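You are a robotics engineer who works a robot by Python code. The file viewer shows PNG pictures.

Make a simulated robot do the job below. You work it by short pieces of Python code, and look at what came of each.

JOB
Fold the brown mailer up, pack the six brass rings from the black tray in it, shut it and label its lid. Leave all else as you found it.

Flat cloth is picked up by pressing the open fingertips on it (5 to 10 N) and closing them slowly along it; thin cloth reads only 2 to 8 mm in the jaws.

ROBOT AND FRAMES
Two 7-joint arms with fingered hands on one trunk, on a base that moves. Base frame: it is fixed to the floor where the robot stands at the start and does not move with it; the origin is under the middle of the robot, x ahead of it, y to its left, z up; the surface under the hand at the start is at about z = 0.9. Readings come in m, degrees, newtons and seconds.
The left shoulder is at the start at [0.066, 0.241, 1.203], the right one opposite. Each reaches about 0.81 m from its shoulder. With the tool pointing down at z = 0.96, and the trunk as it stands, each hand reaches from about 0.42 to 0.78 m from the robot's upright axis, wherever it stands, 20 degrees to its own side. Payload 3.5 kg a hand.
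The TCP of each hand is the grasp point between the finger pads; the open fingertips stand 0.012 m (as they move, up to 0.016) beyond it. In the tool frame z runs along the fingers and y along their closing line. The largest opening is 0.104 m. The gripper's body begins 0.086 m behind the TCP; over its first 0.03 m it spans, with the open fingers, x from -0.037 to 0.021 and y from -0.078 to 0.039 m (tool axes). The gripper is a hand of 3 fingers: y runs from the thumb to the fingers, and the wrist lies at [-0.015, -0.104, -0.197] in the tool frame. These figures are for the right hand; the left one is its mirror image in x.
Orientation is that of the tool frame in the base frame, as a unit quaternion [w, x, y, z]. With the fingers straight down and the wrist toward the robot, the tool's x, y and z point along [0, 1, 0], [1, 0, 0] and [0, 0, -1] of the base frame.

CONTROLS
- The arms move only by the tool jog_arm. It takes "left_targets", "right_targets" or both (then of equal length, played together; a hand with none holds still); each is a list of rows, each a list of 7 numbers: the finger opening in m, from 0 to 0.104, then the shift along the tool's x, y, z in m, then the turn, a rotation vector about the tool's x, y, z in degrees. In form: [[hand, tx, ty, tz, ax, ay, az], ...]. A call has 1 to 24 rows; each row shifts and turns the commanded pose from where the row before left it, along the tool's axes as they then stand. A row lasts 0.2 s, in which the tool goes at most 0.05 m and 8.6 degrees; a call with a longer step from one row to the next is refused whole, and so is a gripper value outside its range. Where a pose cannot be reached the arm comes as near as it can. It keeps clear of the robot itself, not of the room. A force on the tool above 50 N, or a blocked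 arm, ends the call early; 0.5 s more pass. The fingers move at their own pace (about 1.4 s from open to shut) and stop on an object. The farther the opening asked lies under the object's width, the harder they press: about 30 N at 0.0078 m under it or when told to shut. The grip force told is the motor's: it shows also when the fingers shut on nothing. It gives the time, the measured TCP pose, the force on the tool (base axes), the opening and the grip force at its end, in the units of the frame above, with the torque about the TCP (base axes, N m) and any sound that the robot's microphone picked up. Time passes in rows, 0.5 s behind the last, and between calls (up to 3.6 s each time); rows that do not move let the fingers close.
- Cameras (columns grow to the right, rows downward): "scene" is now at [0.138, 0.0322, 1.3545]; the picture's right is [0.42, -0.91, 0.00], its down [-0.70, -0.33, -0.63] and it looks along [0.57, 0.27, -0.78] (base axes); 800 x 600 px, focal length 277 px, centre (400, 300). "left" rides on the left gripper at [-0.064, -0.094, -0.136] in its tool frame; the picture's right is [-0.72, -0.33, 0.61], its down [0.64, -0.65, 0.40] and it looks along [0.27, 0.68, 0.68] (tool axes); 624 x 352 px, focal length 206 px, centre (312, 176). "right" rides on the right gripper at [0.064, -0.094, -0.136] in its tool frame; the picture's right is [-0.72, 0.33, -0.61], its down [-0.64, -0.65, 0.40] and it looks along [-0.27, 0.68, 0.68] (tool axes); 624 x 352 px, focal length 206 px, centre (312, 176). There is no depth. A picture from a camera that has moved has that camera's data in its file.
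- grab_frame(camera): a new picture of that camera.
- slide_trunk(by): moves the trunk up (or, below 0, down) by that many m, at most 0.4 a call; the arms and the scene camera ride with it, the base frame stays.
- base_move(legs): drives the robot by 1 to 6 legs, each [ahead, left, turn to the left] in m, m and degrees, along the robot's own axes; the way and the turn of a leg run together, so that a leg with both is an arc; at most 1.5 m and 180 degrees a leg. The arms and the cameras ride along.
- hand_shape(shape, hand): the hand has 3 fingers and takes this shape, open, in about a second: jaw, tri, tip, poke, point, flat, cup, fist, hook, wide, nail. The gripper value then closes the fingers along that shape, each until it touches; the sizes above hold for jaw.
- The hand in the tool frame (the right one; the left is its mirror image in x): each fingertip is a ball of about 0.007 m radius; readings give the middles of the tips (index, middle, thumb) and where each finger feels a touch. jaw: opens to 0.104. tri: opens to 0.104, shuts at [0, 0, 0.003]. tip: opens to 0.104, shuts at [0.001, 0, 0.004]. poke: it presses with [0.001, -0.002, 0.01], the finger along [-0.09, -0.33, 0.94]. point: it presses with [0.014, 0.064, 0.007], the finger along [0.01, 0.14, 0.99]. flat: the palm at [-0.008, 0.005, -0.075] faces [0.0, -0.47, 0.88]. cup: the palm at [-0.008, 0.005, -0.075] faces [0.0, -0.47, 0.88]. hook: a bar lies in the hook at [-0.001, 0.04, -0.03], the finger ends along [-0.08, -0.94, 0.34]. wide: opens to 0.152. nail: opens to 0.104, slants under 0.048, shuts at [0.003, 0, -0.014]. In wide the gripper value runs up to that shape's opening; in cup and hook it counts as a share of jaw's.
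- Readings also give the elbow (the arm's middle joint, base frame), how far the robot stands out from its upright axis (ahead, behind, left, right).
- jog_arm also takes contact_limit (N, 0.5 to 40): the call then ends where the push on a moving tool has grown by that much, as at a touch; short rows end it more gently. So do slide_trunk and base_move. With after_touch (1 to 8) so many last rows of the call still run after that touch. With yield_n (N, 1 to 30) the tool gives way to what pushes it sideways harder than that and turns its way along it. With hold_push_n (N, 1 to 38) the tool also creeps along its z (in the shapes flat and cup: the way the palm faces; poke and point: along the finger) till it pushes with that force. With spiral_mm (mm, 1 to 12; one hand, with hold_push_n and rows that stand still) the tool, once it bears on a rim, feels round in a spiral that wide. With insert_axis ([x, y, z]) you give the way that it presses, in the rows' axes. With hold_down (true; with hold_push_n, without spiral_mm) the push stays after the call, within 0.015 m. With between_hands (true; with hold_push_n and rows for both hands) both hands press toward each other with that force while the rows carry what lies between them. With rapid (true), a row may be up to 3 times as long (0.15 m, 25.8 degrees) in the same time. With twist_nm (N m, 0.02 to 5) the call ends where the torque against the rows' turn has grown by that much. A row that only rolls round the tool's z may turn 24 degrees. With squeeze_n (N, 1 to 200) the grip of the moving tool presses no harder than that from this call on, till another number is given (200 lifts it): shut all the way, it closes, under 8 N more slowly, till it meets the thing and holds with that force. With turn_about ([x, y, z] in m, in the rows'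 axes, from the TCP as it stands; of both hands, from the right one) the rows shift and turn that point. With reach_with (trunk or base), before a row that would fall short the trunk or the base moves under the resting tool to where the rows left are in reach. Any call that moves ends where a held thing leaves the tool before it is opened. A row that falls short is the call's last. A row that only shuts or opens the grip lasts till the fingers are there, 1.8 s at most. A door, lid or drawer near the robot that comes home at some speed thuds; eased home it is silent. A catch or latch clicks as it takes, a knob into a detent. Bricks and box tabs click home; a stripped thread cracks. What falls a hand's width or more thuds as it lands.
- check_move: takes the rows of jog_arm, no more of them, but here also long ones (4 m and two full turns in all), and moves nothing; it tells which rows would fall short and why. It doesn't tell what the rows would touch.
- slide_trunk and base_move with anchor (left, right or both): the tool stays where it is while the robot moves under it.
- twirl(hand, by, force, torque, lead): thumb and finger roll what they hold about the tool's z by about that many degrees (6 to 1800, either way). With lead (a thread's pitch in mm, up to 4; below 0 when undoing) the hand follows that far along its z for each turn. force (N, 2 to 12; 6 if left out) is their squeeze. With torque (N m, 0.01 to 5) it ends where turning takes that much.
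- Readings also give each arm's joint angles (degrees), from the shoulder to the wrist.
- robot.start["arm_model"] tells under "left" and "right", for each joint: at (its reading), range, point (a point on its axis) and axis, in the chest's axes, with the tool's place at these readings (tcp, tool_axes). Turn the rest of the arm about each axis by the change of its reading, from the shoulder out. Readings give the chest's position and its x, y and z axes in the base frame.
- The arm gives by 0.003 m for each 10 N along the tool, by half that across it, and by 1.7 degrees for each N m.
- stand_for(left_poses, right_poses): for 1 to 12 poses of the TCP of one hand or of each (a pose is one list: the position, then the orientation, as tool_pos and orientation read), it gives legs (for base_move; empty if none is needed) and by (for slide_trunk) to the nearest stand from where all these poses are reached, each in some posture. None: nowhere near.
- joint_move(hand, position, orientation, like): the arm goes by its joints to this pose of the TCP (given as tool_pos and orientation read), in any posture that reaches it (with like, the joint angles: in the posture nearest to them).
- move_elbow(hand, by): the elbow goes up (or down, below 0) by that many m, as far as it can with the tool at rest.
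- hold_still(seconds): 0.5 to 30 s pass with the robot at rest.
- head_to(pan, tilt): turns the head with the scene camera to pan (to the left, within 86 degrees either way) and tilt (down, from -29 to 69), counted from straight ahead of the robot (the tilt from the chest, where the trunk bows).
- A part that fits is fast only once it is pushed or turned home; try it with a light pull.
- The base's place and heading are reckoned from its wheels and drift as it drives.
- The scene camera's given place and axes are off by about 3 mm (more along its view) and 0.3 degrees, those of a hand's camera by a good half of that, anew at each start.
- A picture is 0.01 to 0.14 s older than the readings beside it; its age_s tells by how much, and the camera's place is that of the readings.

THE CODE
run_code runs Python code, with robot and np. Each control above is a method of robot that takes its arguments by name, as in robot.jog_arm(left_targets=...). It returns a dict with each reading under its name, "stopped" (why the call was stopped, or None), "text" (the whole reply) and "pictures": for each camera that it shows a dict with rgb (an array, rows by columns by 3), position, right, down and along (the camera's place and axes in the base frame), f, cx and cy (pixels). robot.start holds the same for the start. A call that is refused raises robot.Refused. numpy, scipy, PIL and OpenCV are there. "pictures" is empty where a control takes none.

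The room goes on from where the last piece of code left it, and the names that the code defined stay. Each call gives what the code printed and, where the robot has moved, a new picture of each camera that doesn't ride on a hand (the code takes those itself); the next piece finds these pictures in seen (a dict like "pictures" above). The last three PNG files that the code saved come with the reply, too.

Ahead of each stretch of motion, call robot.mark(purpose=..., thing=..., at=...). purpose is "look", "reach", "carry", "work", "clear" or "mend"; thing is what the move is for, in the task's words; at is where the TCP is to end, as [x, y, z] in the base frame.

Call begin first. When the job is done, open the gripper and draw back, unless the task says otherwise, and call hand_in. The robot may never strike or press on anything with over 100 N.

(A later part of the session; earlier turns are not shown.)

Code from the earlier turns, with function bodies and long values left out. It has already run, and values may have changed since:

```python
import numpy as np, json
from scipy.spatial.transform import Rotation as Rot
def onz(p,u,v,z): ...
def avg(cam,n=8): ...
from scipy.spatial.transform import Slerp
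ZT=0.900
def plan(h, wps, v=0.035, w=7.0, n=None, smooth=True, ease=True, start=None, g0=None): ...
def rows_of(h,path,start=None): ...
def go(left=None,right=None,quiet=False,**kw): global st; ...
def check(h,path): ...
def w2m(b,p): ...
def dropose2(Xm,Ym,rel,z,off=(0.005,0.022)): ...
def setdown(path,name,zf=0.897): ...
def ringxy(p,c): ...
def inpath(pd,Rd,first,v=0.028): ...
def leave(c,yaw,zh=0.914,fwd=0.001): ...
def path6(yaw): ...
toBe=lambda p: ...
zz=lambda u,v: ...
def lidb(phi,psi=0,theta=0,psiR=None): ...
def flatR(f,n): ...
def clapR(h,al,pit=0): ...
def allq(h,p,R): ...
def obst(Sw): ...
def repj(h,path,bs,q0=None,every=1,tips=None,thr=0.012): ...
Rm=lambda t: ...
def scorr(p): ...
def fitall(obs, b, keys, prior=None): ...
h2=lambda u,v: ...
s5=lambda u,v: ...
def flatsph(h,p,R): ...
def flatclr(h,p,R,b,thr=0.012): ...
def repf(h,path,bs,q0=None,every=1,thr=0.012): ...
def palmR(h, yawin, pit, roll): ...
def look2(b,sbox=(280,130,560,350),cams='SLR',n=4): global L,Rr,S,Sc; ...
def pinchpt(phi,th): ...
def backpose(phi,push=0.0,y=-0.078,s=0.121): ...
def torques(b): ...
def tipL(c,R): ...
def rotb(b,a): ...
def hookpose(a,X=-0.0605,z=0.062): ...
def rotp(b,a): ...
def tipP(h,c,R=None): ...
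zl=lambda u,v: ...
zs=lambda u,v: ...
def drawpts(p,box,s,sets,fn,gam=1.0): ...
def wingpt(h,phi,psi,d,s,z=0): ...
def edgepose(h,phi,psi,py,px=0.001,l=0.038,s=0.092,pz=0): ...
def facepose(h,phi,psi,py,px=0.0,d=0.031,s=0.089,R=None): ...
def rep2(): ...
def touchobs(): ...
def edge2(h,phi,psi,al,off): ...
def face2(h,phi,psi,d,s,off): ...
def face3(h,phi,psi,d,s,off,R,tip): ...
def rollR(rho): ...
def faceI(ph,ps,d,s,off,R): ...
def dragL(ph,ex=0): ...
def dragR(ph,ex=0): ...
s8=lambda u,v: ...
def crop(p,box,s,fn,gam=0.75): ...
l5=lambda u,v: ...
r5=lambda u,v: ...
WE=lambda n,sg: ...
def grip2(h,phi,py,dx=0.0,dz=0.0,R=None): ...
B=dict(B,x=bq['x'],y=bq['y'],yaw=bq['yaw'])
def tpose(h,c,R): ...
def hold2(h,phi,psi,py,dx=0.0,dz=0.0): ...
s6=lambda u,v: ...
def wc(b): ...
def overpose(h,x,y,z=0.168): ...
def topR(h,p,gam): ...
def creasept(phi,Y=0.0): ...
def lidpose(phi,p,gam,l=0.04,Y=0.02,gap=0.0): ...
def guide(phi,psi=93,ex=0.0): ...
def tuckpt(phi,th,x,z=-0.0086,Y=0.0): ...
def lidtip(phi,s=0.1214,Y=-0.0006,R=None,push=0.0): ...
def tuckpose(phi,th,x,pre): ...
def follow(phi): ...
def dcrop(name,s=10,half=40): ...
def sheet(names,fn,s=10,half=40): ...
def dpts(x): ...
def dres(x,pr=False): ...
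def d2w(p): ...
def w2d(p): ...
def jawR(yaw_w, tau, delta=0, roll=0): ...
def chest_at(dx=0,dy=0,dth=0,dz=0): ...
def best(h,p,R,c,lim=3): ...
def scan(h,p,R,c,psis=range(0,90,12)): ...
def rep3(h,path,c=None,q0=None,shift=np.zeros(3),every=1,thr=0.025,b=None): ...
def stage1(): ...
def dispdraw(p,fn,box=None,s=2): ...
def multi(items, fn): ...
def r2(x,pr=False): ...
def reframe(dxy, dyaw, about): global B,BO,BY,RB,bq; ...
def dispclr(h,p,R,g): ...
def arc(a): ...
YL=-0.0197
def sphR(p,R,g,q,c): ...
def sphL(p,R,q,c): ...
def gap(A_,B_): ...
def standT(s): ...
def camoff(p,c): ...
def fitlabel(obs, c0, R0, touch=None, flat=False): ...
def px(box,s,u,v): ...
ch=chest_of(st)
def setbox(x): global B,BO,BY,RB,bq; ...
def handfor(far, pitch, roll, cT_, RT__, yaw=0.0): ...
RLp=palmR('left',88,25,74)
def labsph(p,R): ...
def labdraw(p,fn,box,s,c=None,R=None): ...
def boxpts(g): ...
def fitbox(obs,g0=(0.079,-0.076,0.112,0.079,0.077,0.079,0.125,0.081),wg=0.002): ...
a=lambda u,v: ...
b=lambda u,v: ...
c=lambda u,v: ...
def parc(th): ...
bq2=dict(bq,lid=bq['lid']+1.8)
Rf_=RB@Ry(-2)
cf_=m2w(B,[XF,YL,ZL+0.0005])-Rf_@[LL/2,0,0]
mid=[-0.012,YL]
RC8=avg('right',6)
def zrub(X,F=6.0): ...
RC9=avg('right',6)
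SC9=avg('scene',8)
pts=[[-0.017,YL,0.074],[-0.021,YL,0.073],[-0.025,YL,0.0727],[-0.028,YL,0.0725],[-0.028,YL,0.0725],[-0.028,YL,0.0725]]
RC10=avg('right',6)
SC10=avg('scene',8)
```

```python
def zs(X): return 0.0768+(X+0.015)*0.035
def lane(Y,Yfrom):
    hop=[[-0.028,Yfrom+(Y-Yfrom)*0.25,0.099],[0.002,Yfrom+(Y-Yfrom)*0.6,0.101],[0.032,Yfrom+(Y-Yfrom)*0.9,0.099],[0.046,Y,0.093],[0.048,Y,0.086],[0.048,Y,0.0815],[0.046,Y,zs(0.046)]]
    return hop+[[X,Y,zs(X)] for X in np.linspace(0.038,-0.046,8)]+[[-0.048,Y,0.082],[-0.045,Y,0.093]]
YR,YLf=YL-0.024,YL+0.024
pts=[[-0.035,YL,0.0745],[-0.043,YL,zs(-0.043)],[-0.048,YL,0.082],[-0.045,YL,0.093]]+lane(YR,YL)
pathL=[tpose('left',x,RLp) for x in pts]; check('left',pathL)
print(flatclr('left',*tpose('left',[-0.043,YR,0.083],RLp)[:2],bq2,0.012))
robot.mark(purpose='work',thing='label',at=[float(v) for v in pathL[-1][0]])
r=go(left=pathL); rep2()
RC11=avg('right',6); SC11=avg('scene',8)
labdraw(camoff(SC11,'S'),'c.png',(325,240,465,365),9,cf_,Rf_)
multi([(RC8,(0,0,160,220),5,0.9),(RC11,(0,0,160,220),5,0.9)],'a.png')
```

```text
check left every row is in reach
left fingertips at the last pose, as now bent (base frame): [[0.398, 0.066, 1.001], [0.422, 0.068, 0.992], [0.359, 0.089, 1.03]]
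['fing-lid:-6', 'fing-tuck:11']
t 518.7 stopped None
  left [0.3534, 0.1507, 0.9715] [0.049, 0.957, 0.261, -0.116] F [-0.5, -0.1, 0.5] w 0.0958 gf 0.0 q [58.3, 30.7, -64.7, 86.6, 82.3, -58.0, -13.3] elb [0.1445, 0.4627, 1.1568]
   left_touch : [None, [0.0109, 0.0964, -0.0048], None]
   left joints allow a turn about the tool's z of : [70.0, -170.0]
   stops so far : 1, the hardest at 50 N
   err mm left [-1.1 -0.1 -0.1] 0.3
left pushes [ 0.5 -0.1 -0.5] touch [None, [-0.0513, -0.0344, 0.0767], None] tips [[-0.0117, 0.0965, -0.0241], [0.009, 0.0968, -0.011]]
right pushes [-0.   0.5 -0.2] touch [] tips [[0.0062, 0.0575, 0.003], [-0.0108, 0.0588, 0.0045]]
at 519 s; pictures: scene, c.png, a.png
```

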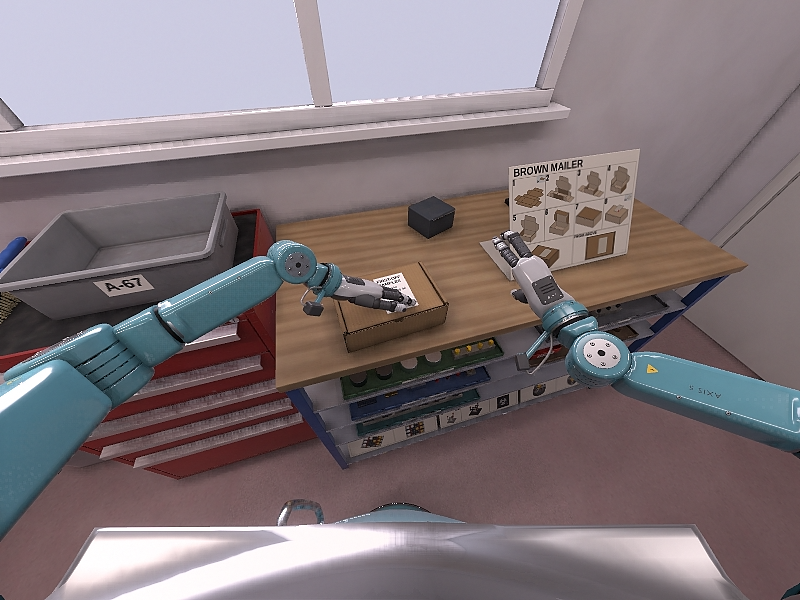

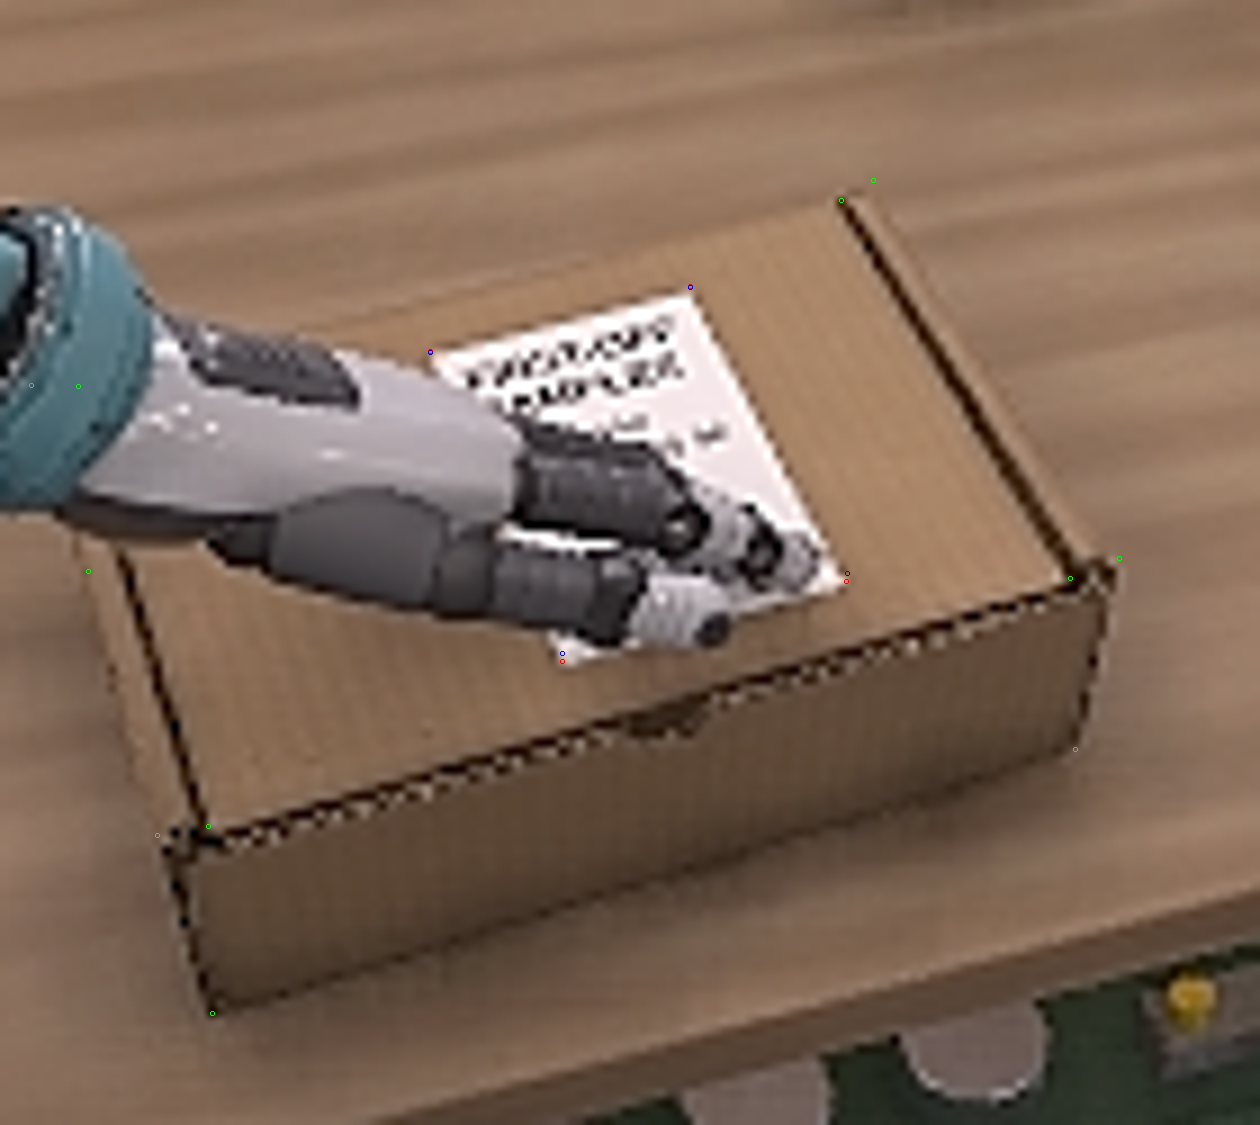

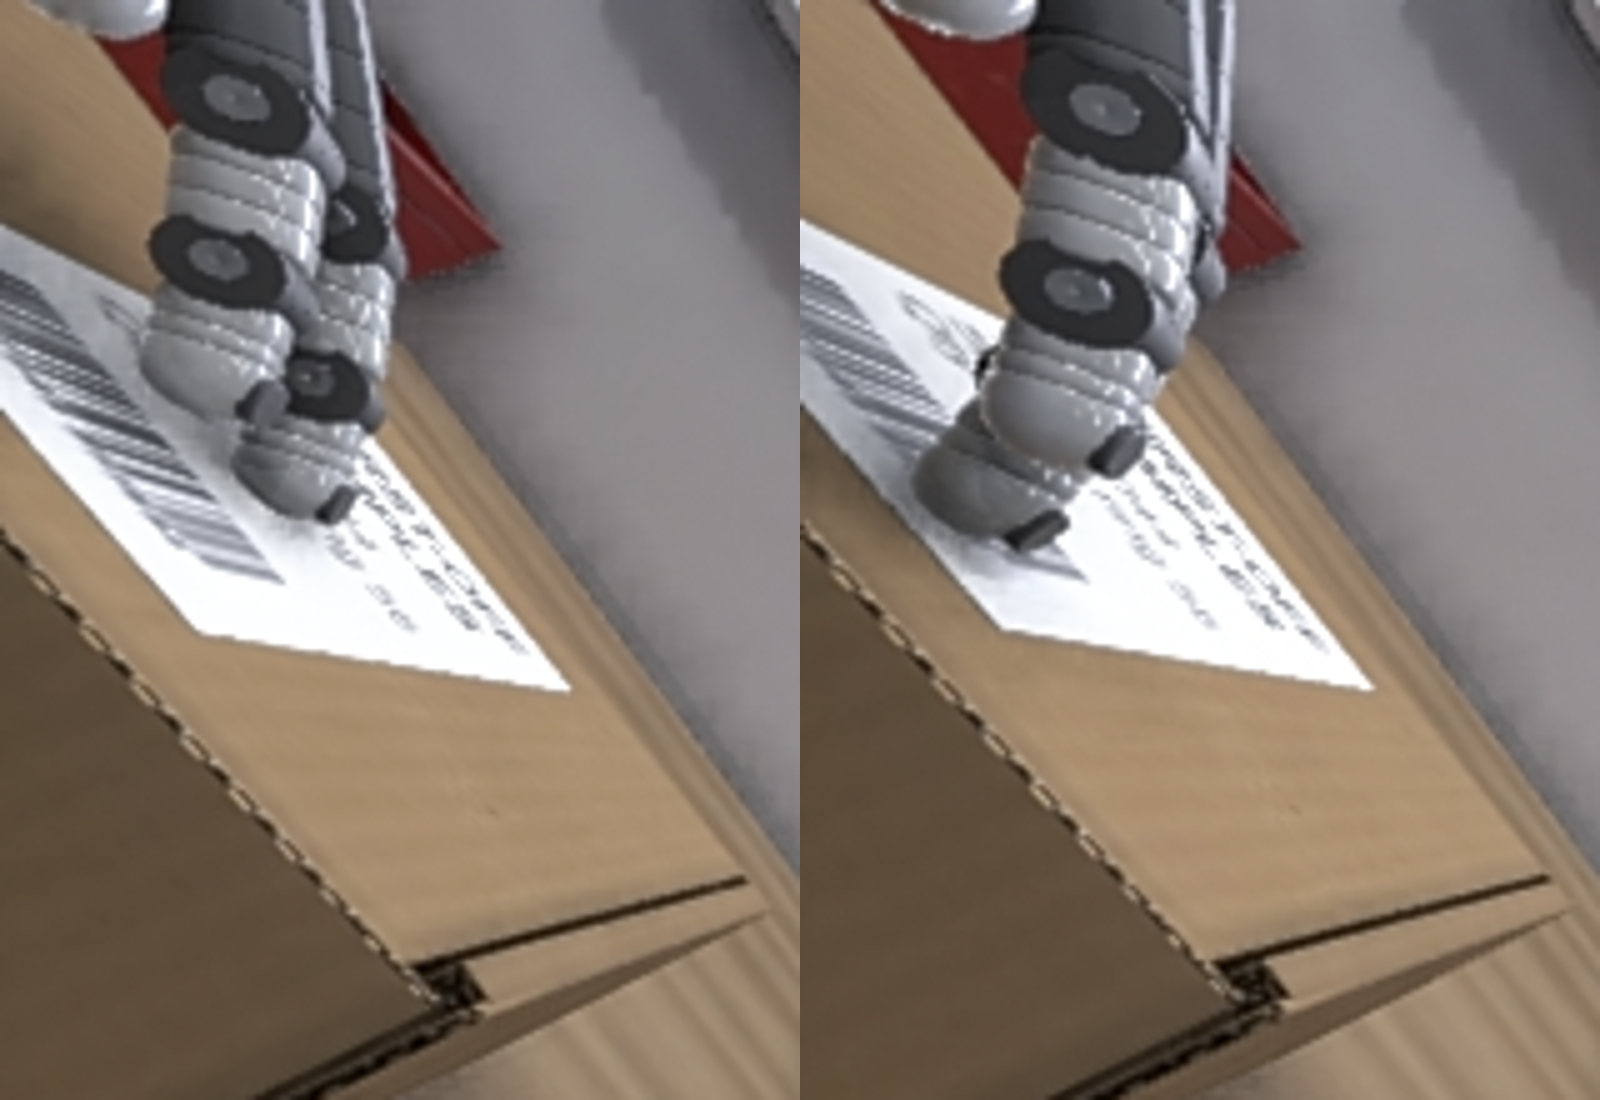

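```python
Y=YLf
pts=[[-0.04,YR+0.004,0.104],[-0.02,YR+0.015,0.110],[0.008,YR+0.031,0.110],[0.034,Y-0.004,0.106],[0.046,Y,0.097],[0.048,Y,0.088],[0.048,Y,0.082],[0.046,Y,zs(0.046)]]+[[X,Y,zs(X)] for X in np.linspace(0.038,-0.046,8)]+[[-0.046,Y,zs(-0.046)]]
pathL=[tpose('left',x,RLp) for x in pts]; check('left',pathL)
robot.mark(purpose='work',thing='label',at=[float(v) for v in pathL[-1][0]])
r=go(left=pathL); rep2()
Rle=palmR('left',60,25,80)
pathO=plan('left',[tpose('left',[-0.047,Y,0.088],RLp),tpose('left',[-0.048,Y+0.004,0.115],RLp),tpose('left',[-0.07,0.07,0.17],Slerp([0,1],Rot.from_matrix([RLp,Rle]))(0.4).as_matrix()),tpose('left',[-0.10,0.17,0.20],Rle)],v=0.028)
qq=repf('left',pathO,bq2,thr=0.02); check('left',pathO)
print({k:round(v,3) for k,v in obst(np.vstack([sphL(*x[:2],q,ch) for x,q in zip(pathO,qq)])).items()})
```

```text
check left every row is in reach
left fingertips at the last pose, as now bent (base frame): [[0.38, 0.11, 0.985], [0.395, 0.118, 0.967], [0.341, 0.134, 1.013]]
t 522.7 stopped None
  left [0.3396, 0.1948, 0.9597] [0.06, 0.956, 0.266, -0.111] F [3.9, 0.2, 5.9] w 0.0958 gf 0.0 q [53.7, 38.5, -62.6, 91.2, 85.0, -55.5, -18.0] elb [0.1145, 0.5008, 1.1555]
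   left_touch : [None, [0.0124, 0.1069, -0.016], None]
   left joints allow a turn about the tool's z of : [80.0, -200.0]
   stops so far : 1, the hardest at 50 N
   err mm left [ 3.4 -0.5  5.4] 1.3
left pushes [-3.7  1.2 -5.9] touch [None, [-0.0412, 0.0032, 0.0781], None] tips [[-0.0117, 0.0965, -0.0241], [0.0111, 0.1071, -0.0195]]
right pushes [-0.4  0.4 -0.2] touch [] tips [[0.0062, 0.0575, 0.003], [-0.0108, 0.0588, 0.0045]]
0 [-0.049  0.01   0.084] [55, 39, -63, 92, 86, -57, -17] 51 ['fing-front:17', 'fing-lid:0', 'fing-tuck:16'] chest 0.142
1 [-0.05   0.014  0.109] [57, 40, -62, 95, 86, -59, -14] 48 [] chest 0.163
2 [-0.052  0.025  0.128] [57, 44, -60, 102, 84, -60, -7] 42 [] chest 0.182
3 [-0.06   0.045  0.146] [55, 48, -57, 110, 81, -61, 0] 34 [] chest 0.202
4 [-0.07   0.066  0.159] [55, 54, -58, 118, 79, -60, 7] 26 [] chest 0.223
5 [-0.077  0.088  0.17 ] [55, 59, -58, 124, 77, -58, 13] 19 [] chest 0.241
6 [-0.084  0.111  0.179] [55, 65, -58, 131, 74, -56, 20] 12 [] chest 0.26
7 [-0.092  0.135  0.187] [53, 71, -57, 137, 71, -55, 26] 6 [] chest 0.279
8 unreachable
9 unreachable
check left left hand would fall short: row 10 (row 10: joint 4 at its end (1 is at the shoulder); short by 0.008 m and 1.0 degrees; the last pose is in reach with the trunk moved by 0.05 m; with reach_with the robot looks for a place from which the rows are in reach)
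left fingertips at the last pose, as now bent (base frame): [[0.272, 0.234, 1.108], [0.294, 0.246, 1.101], [0.226, 0.237, 1.133]]
Traceback (most recent call last):
  File "code393", line 10, in <module>
    print({k:round(v,3) for k,v in obst(np.vstack([sphL(*x[:2],q,ch) for x,q in zip(pathO,qq)])).items()})
                                                   ~~~~^^^^^^^^^^^^^
  File "code370", line 8, in sphL
    def sphL(p,R,q,c): return np.vstack([flatsph('left',p,R)[0],armsph('left',q,c)[6:]])
                                                                ~~~~~~^^^^^^^^^^^^
  File "code157", line 29, in armsph
    pts=fk(h,q,ch,True)[2]; sh,el,wr=pts[1],pts[3],(pts[5]+pts[6])/2
        ~~^^^^^^^^^^^^^
  File "code13", line 13, in fk
    Ri=axrot(A['ax'][i],np.radians(q[i]-A['at'][i])); t=t+R@(A['pt'][i]-Ri@A['pt'][i]); R=R@Ri
                                   ~^^^
TypeError: 'NoneType' object is not subscriptable
at 523 s; pictures: scene
```

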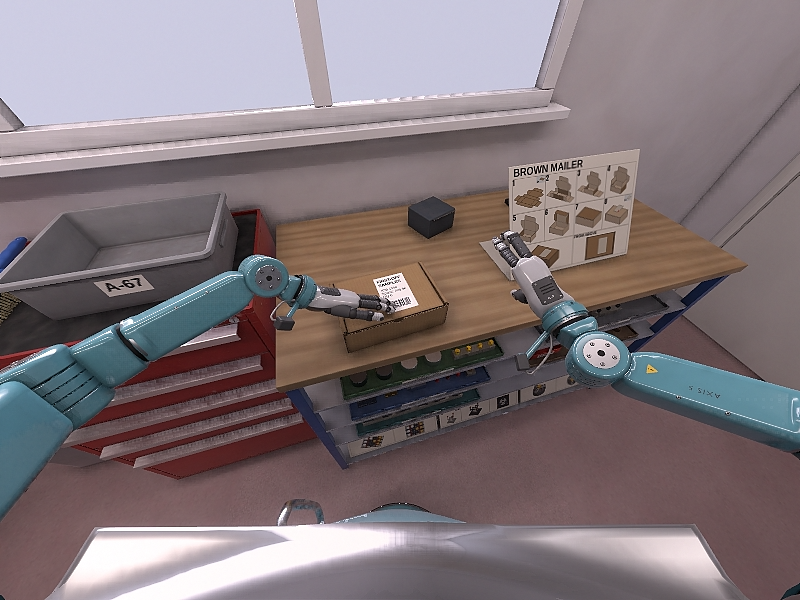

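```python
Rle=palmR('left',80,22,76)
pathO=plan('left',[tpose('left',[-0.047,Y,0.088],RLp),tpose('left',[-0.047,Y+0.004,0.118],RLp),tpose('left',[-0.04,0.06,0.17],Slerp([0,1],Rot.from_matrix([RLp,Rle]))(0.4).as_matrix()),tpose('left',[-0.03,0.14,0.20],Rle)],v=0.028)
qq=repf('left',pathO,bq2,thr=0.02); check('left',pathO)
print({k:round(v,3) for k,v in obst(np.vstack([sphL(*x[:2],q,ch) for x,q in zip(pathO,qq) if q is not None])).items()})
```

```text
0 [-0.049  0.01   0.085] [55, 39, -63, 93, 86, -57, -16] 51 ['fing-front:18', 'fing-lid:2', 'fing-tuck:17'] chest 0.143
1 [-0.049  0.014  0.112] [58, 41, -62, 96, 87, -60, -14] 48 [] chest 0.165
2 [-0.047  0.028  0.136] [58, 44, -60, 100, 87, -61, -12] 44 [] chest 0.183
3 [-0.044  0.052  0.156] [57, 48, -57, 103, 89, -62, -11] 40 [] tote 0.186
4 [-0.041  0.076  0.17 ] [55, 52, -53, 106, 91, -63, -11] 37 [] tote 0.184
5 [-0.038  0.102  0.182] [55, 58, -53, 109, 94, -61, -12] 34 [] tote 0.185
6 [-0.034  0.131  0.191] [54, 64, -52, 111, 98, -59, -14] 32 [] tote 0.188
7 [-0.033  0.145  0.194] [51, 66, -49, 112, 99, -60, -16] 32 [] tote 0.189
check left every row is in reach
left fingertips at the last pose, as now bent (base frame): [[0.346, 0.239, 1.109], [0.37, 0.243, 1.101], [0.303, 0.258, 1.134]]
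{'card': 0.381, 'prop': 0.463, 'sill': 0.41, 'wall': 0.54, 'disp': 0.33, 'chest': 0.13, 'tote': 0.164, 'bench': 0.077}
at 523 s; pictures: scene
```

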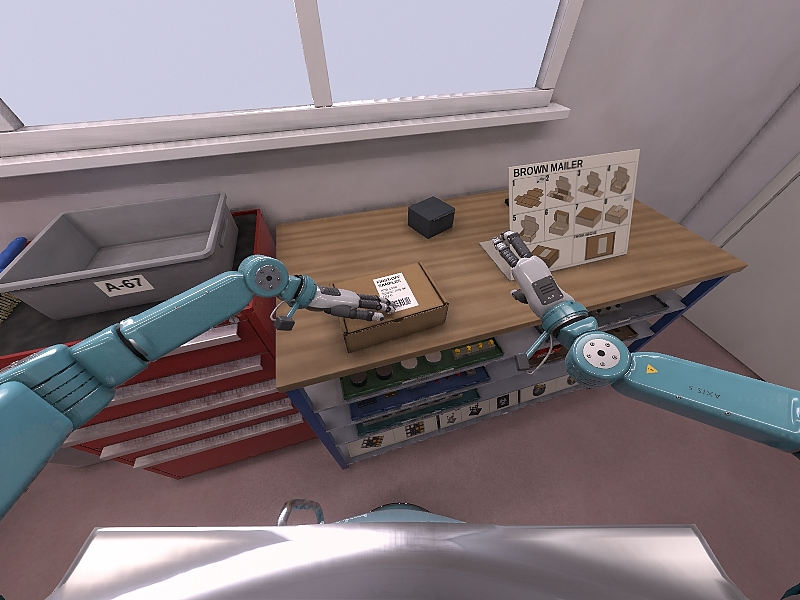

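```python
pathO=plan('left',[tpose('left',[-0.047,Y,0.088],RLp),tpose('left',[-0.047,Y+0.004,0.118],RLp),tpose('left',[-0.04,0.06,0.175],Slerp([0,1],Rot.from_matrix([RLp,Rle]))(0.4).as_matrix()),tpose('left',[-0.03,0.165,0.225],Rle)],v=0.028)
t=robot.check_move(left_targets=rows_of('left',pathO))['text']; print(t[:60]); assert t.startswith('every row')
robot.mark(purpose='clear',thing='mailer',at=[float(v) for v in pathO[-1][0]])
r=go(left=pathO); rep2()
RF=avg('right',6); LF=avg('left',6); SF=avg('scene',12)
labdraw(camoff(SF,'S'),'c.png',(325,240,465,365),9,cf_,Rf_)
crop(LF,(0,0,624,352),2,'b.png'); multi([(RF,(0,0,200,280),5,0.8)],'a.png')
```

```text
every row is in reach
left fingertips at the last pose, as n
t 525.1 stopped None
  left [0.2859, 0.3416, 1.1] [0.078, 0.942, 0.314, -0.092] F [-0.3, 0.3, -0.1] w 0.0958 gf 0.2 q [54.0, 70.4, -47.9, 112.2, 104.9, -61.8, -18.1] elb [0.0141, 0.6084, 1.243]
   left joints allow a turn about the tool's z of : [160.0, -170.0]
   stops so far : 1, the hardest at 50 N
   err mm left [0.9 0.2 2.7] 0.4
left pushes [ 0.2 -0.4  0.1] touch [] tips [[-0.0117, 0.0965, -0.0241], [0.0109, 0.1061, -0.0193]]
right pushes [-0.3 -0.4 -0.3] touch [] tips [[0.0062, 0.0575, 0.003], [-0.0108, 0.0588, 0.0045]]
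at 525 s; pictures: scene, c.png, b.png, a.png
```

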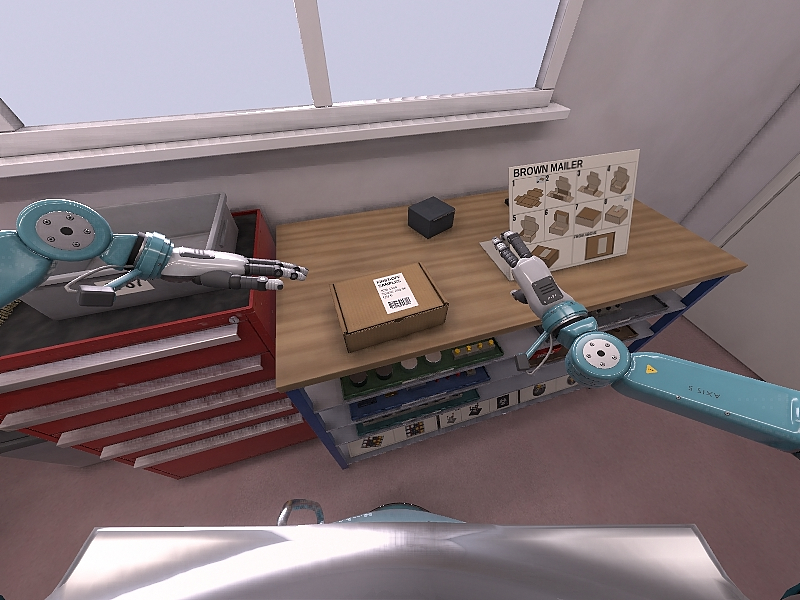

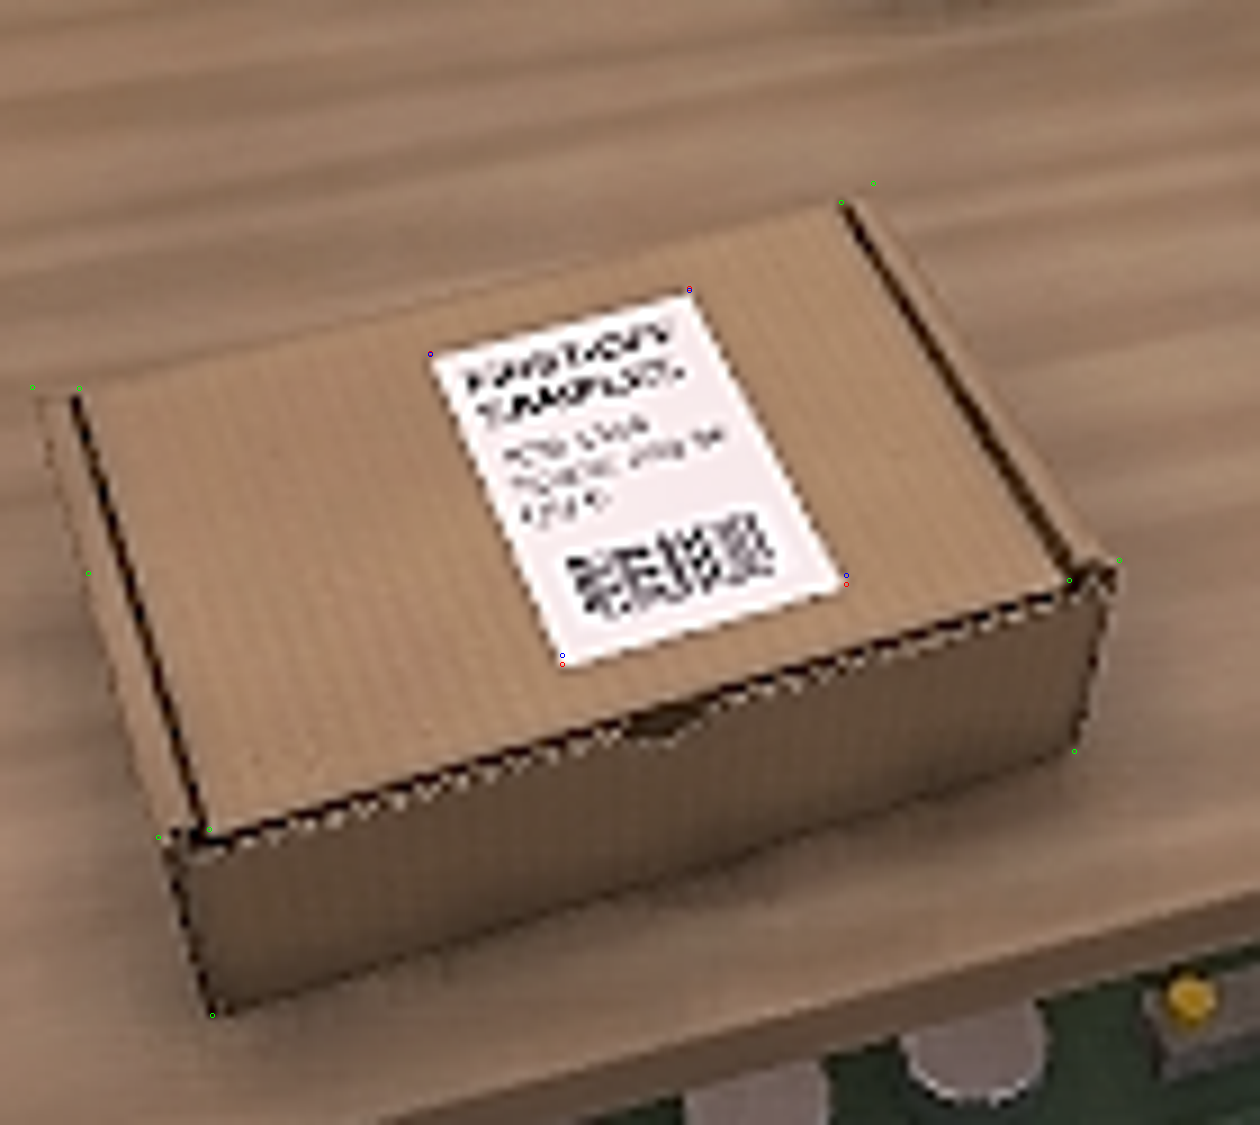

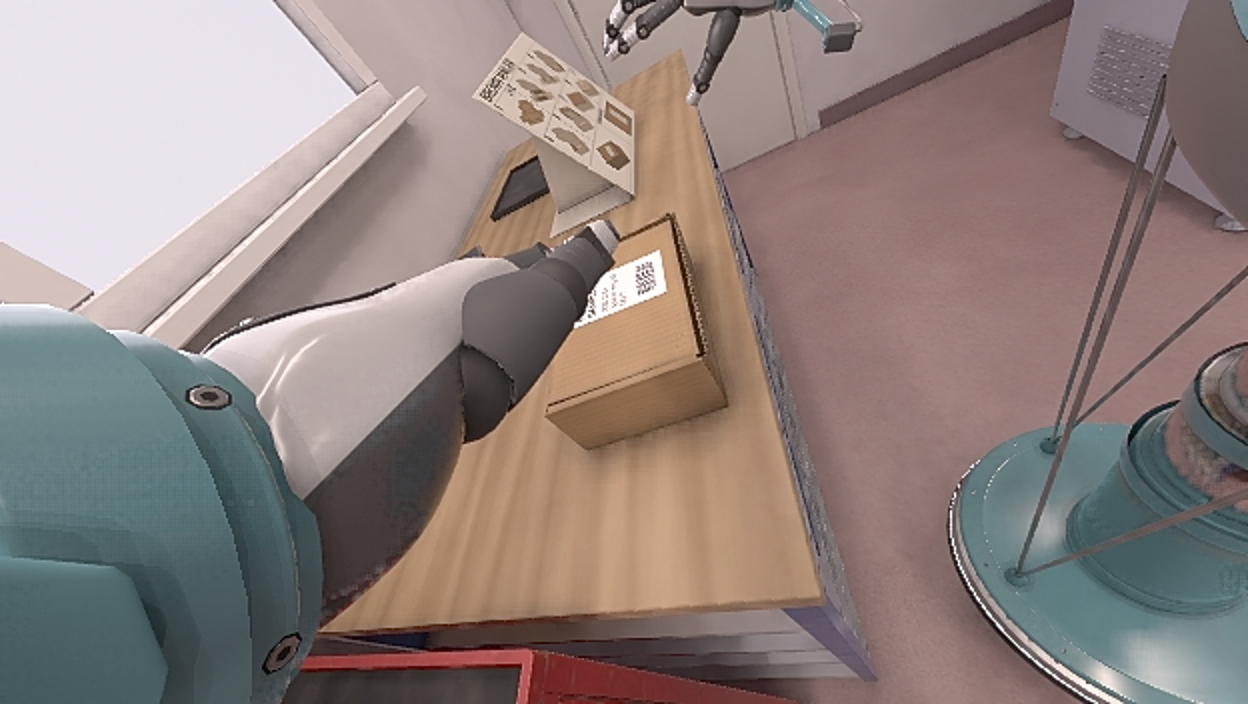

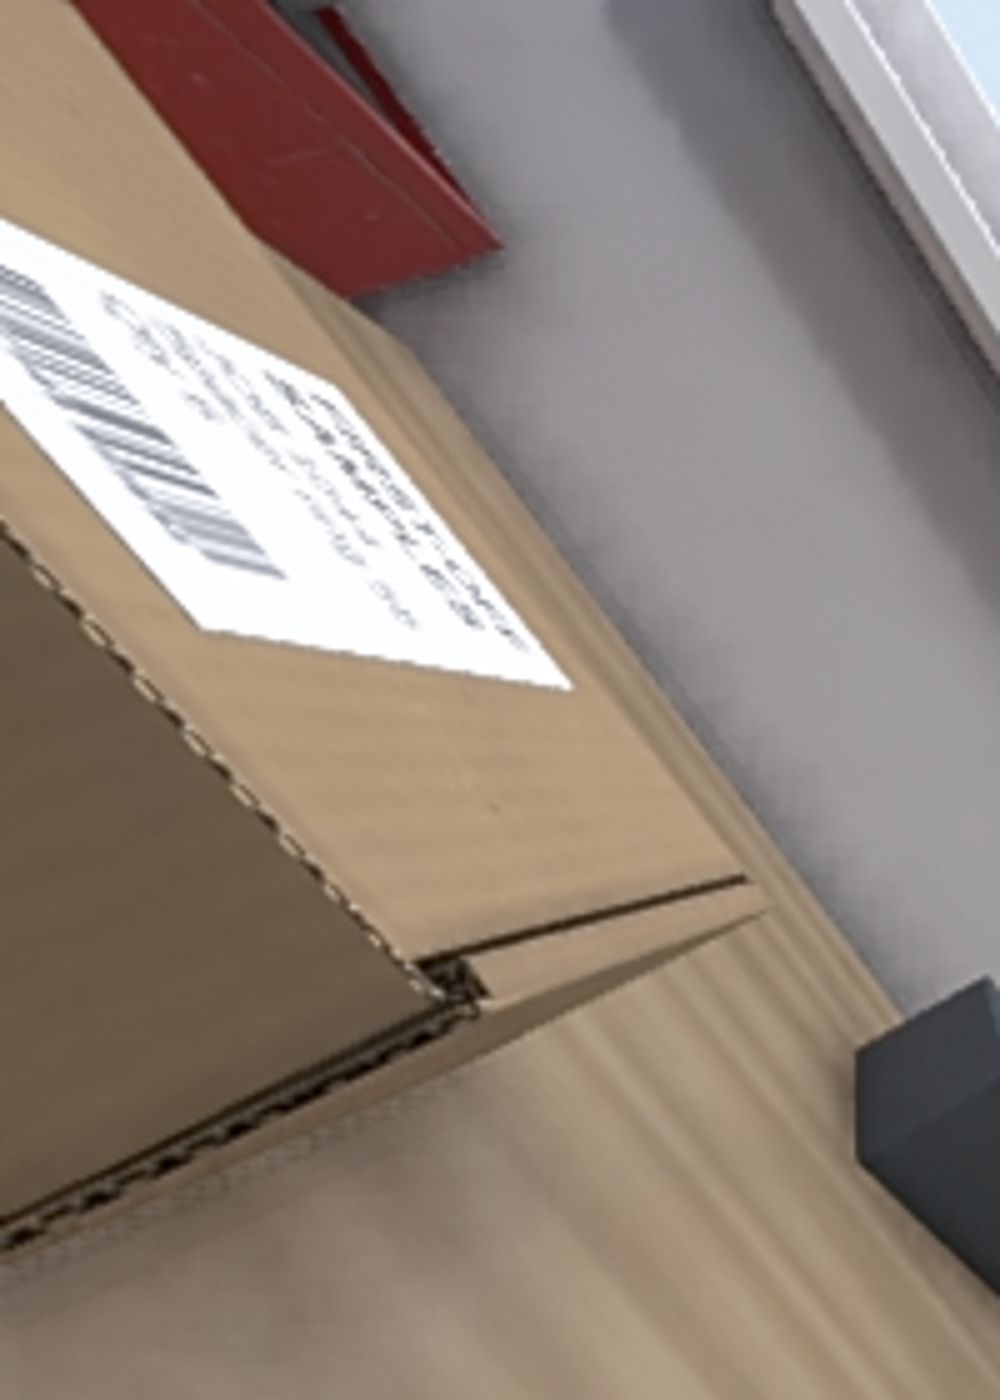

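```python
st=robot.hold_still(seconds=4); print(st.get('heard'))
RF2=avg('right',6); SF2=avg('scene',12)
d=np.abs(RF2['rgb'][:280,:200].astype(float)-RF['rgb'][:280,:200]).mean(-1); print('right cam change',d.mean().round(2),np.percentile(d,99.9).round(1))
d=np.abs(SF2['rgb'][255:355,325:455].astype(float)-SF['rgb'][255:355,325:455]).mean(-1); print('scene change',d.mean().round(2),np.percentile(d,99.9).round(1))
s_=camoff(SF2,'S'); a=lambda u,v:px((325,240),9,u,v)
P={k:w2m(B,onz(s_,*a(*uv),ZT+z)) for k,uv,z in (('BL',(430,356),0.0785),('BR',(692,291),0.0785),('FL',(563,668),0.0755),('FR',(847,586),0.0755))}
c=np.mean(list(P.values()),0); v=P['BL']+P['BR']-P['FL']-P['FR']; print('label centre',np.round(c,4),'turn',round(np.degrees(np.arctan2(v[1],v[0])),1))
multi([(SF2,(300,170,660,370),4,0.9)],'a.png')
```

```text
None
right cam change 2.16 19.7
scene change 0.89 25.3
label centre [-0.003  -0.0193  0.077 ] turn -0.2
at 529 s; pictures: scene, a.png
```

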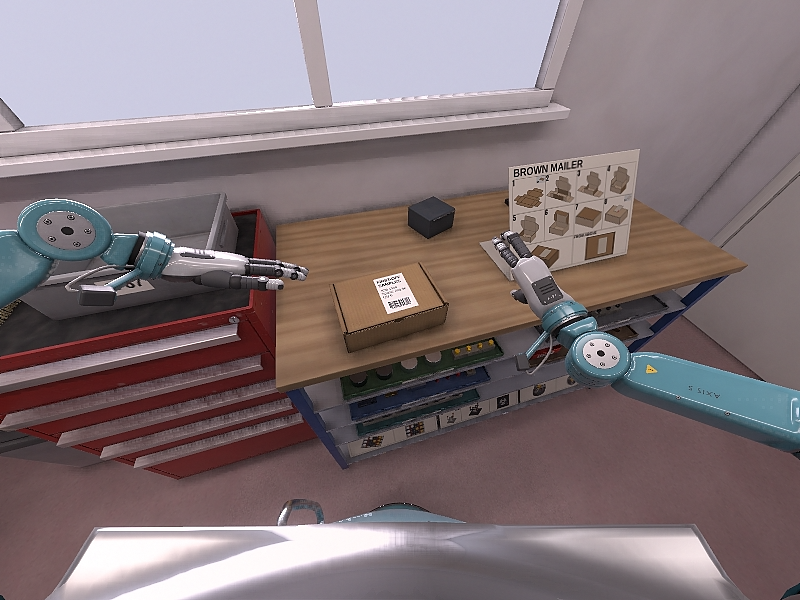

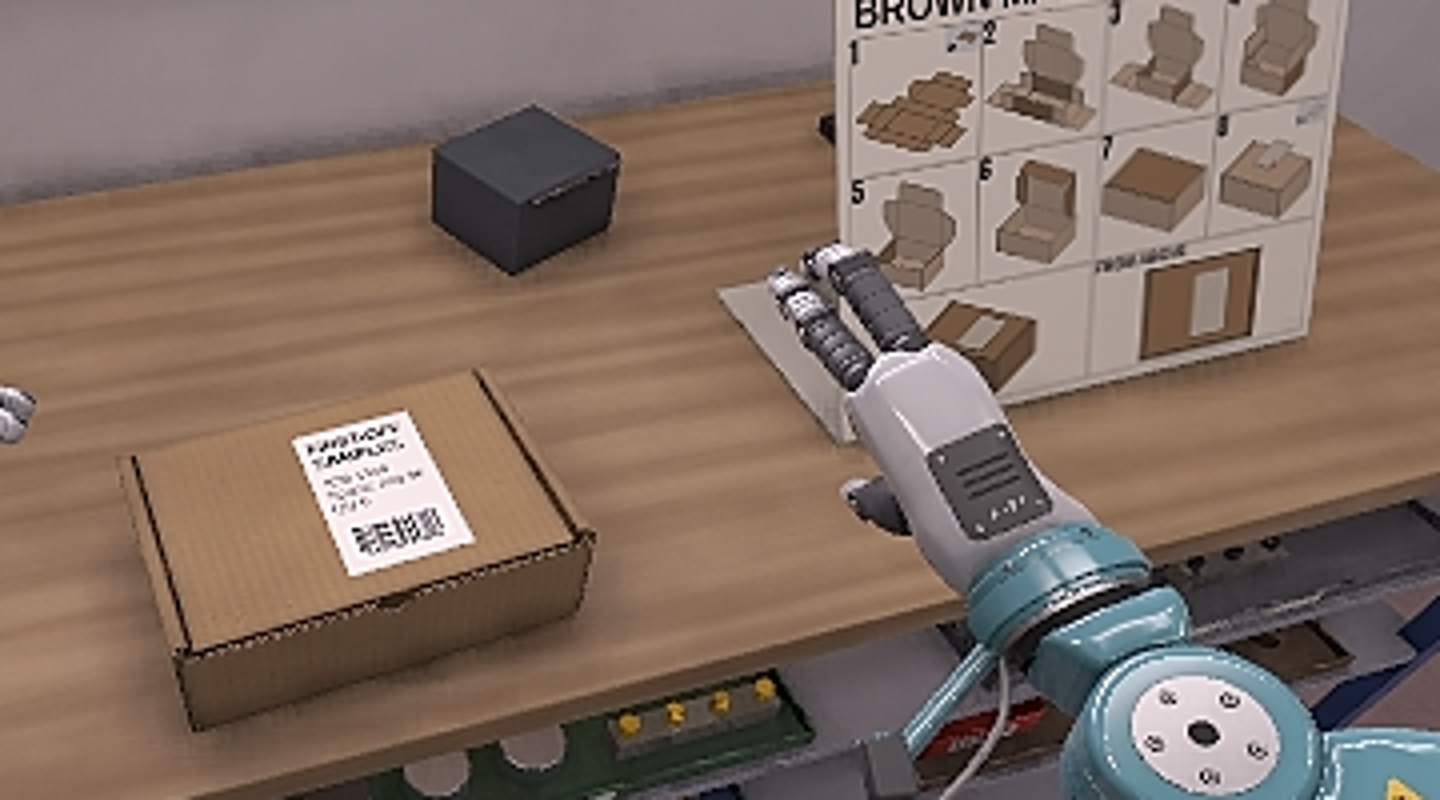

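Request:
hand_in()

```text
Handed in.
```

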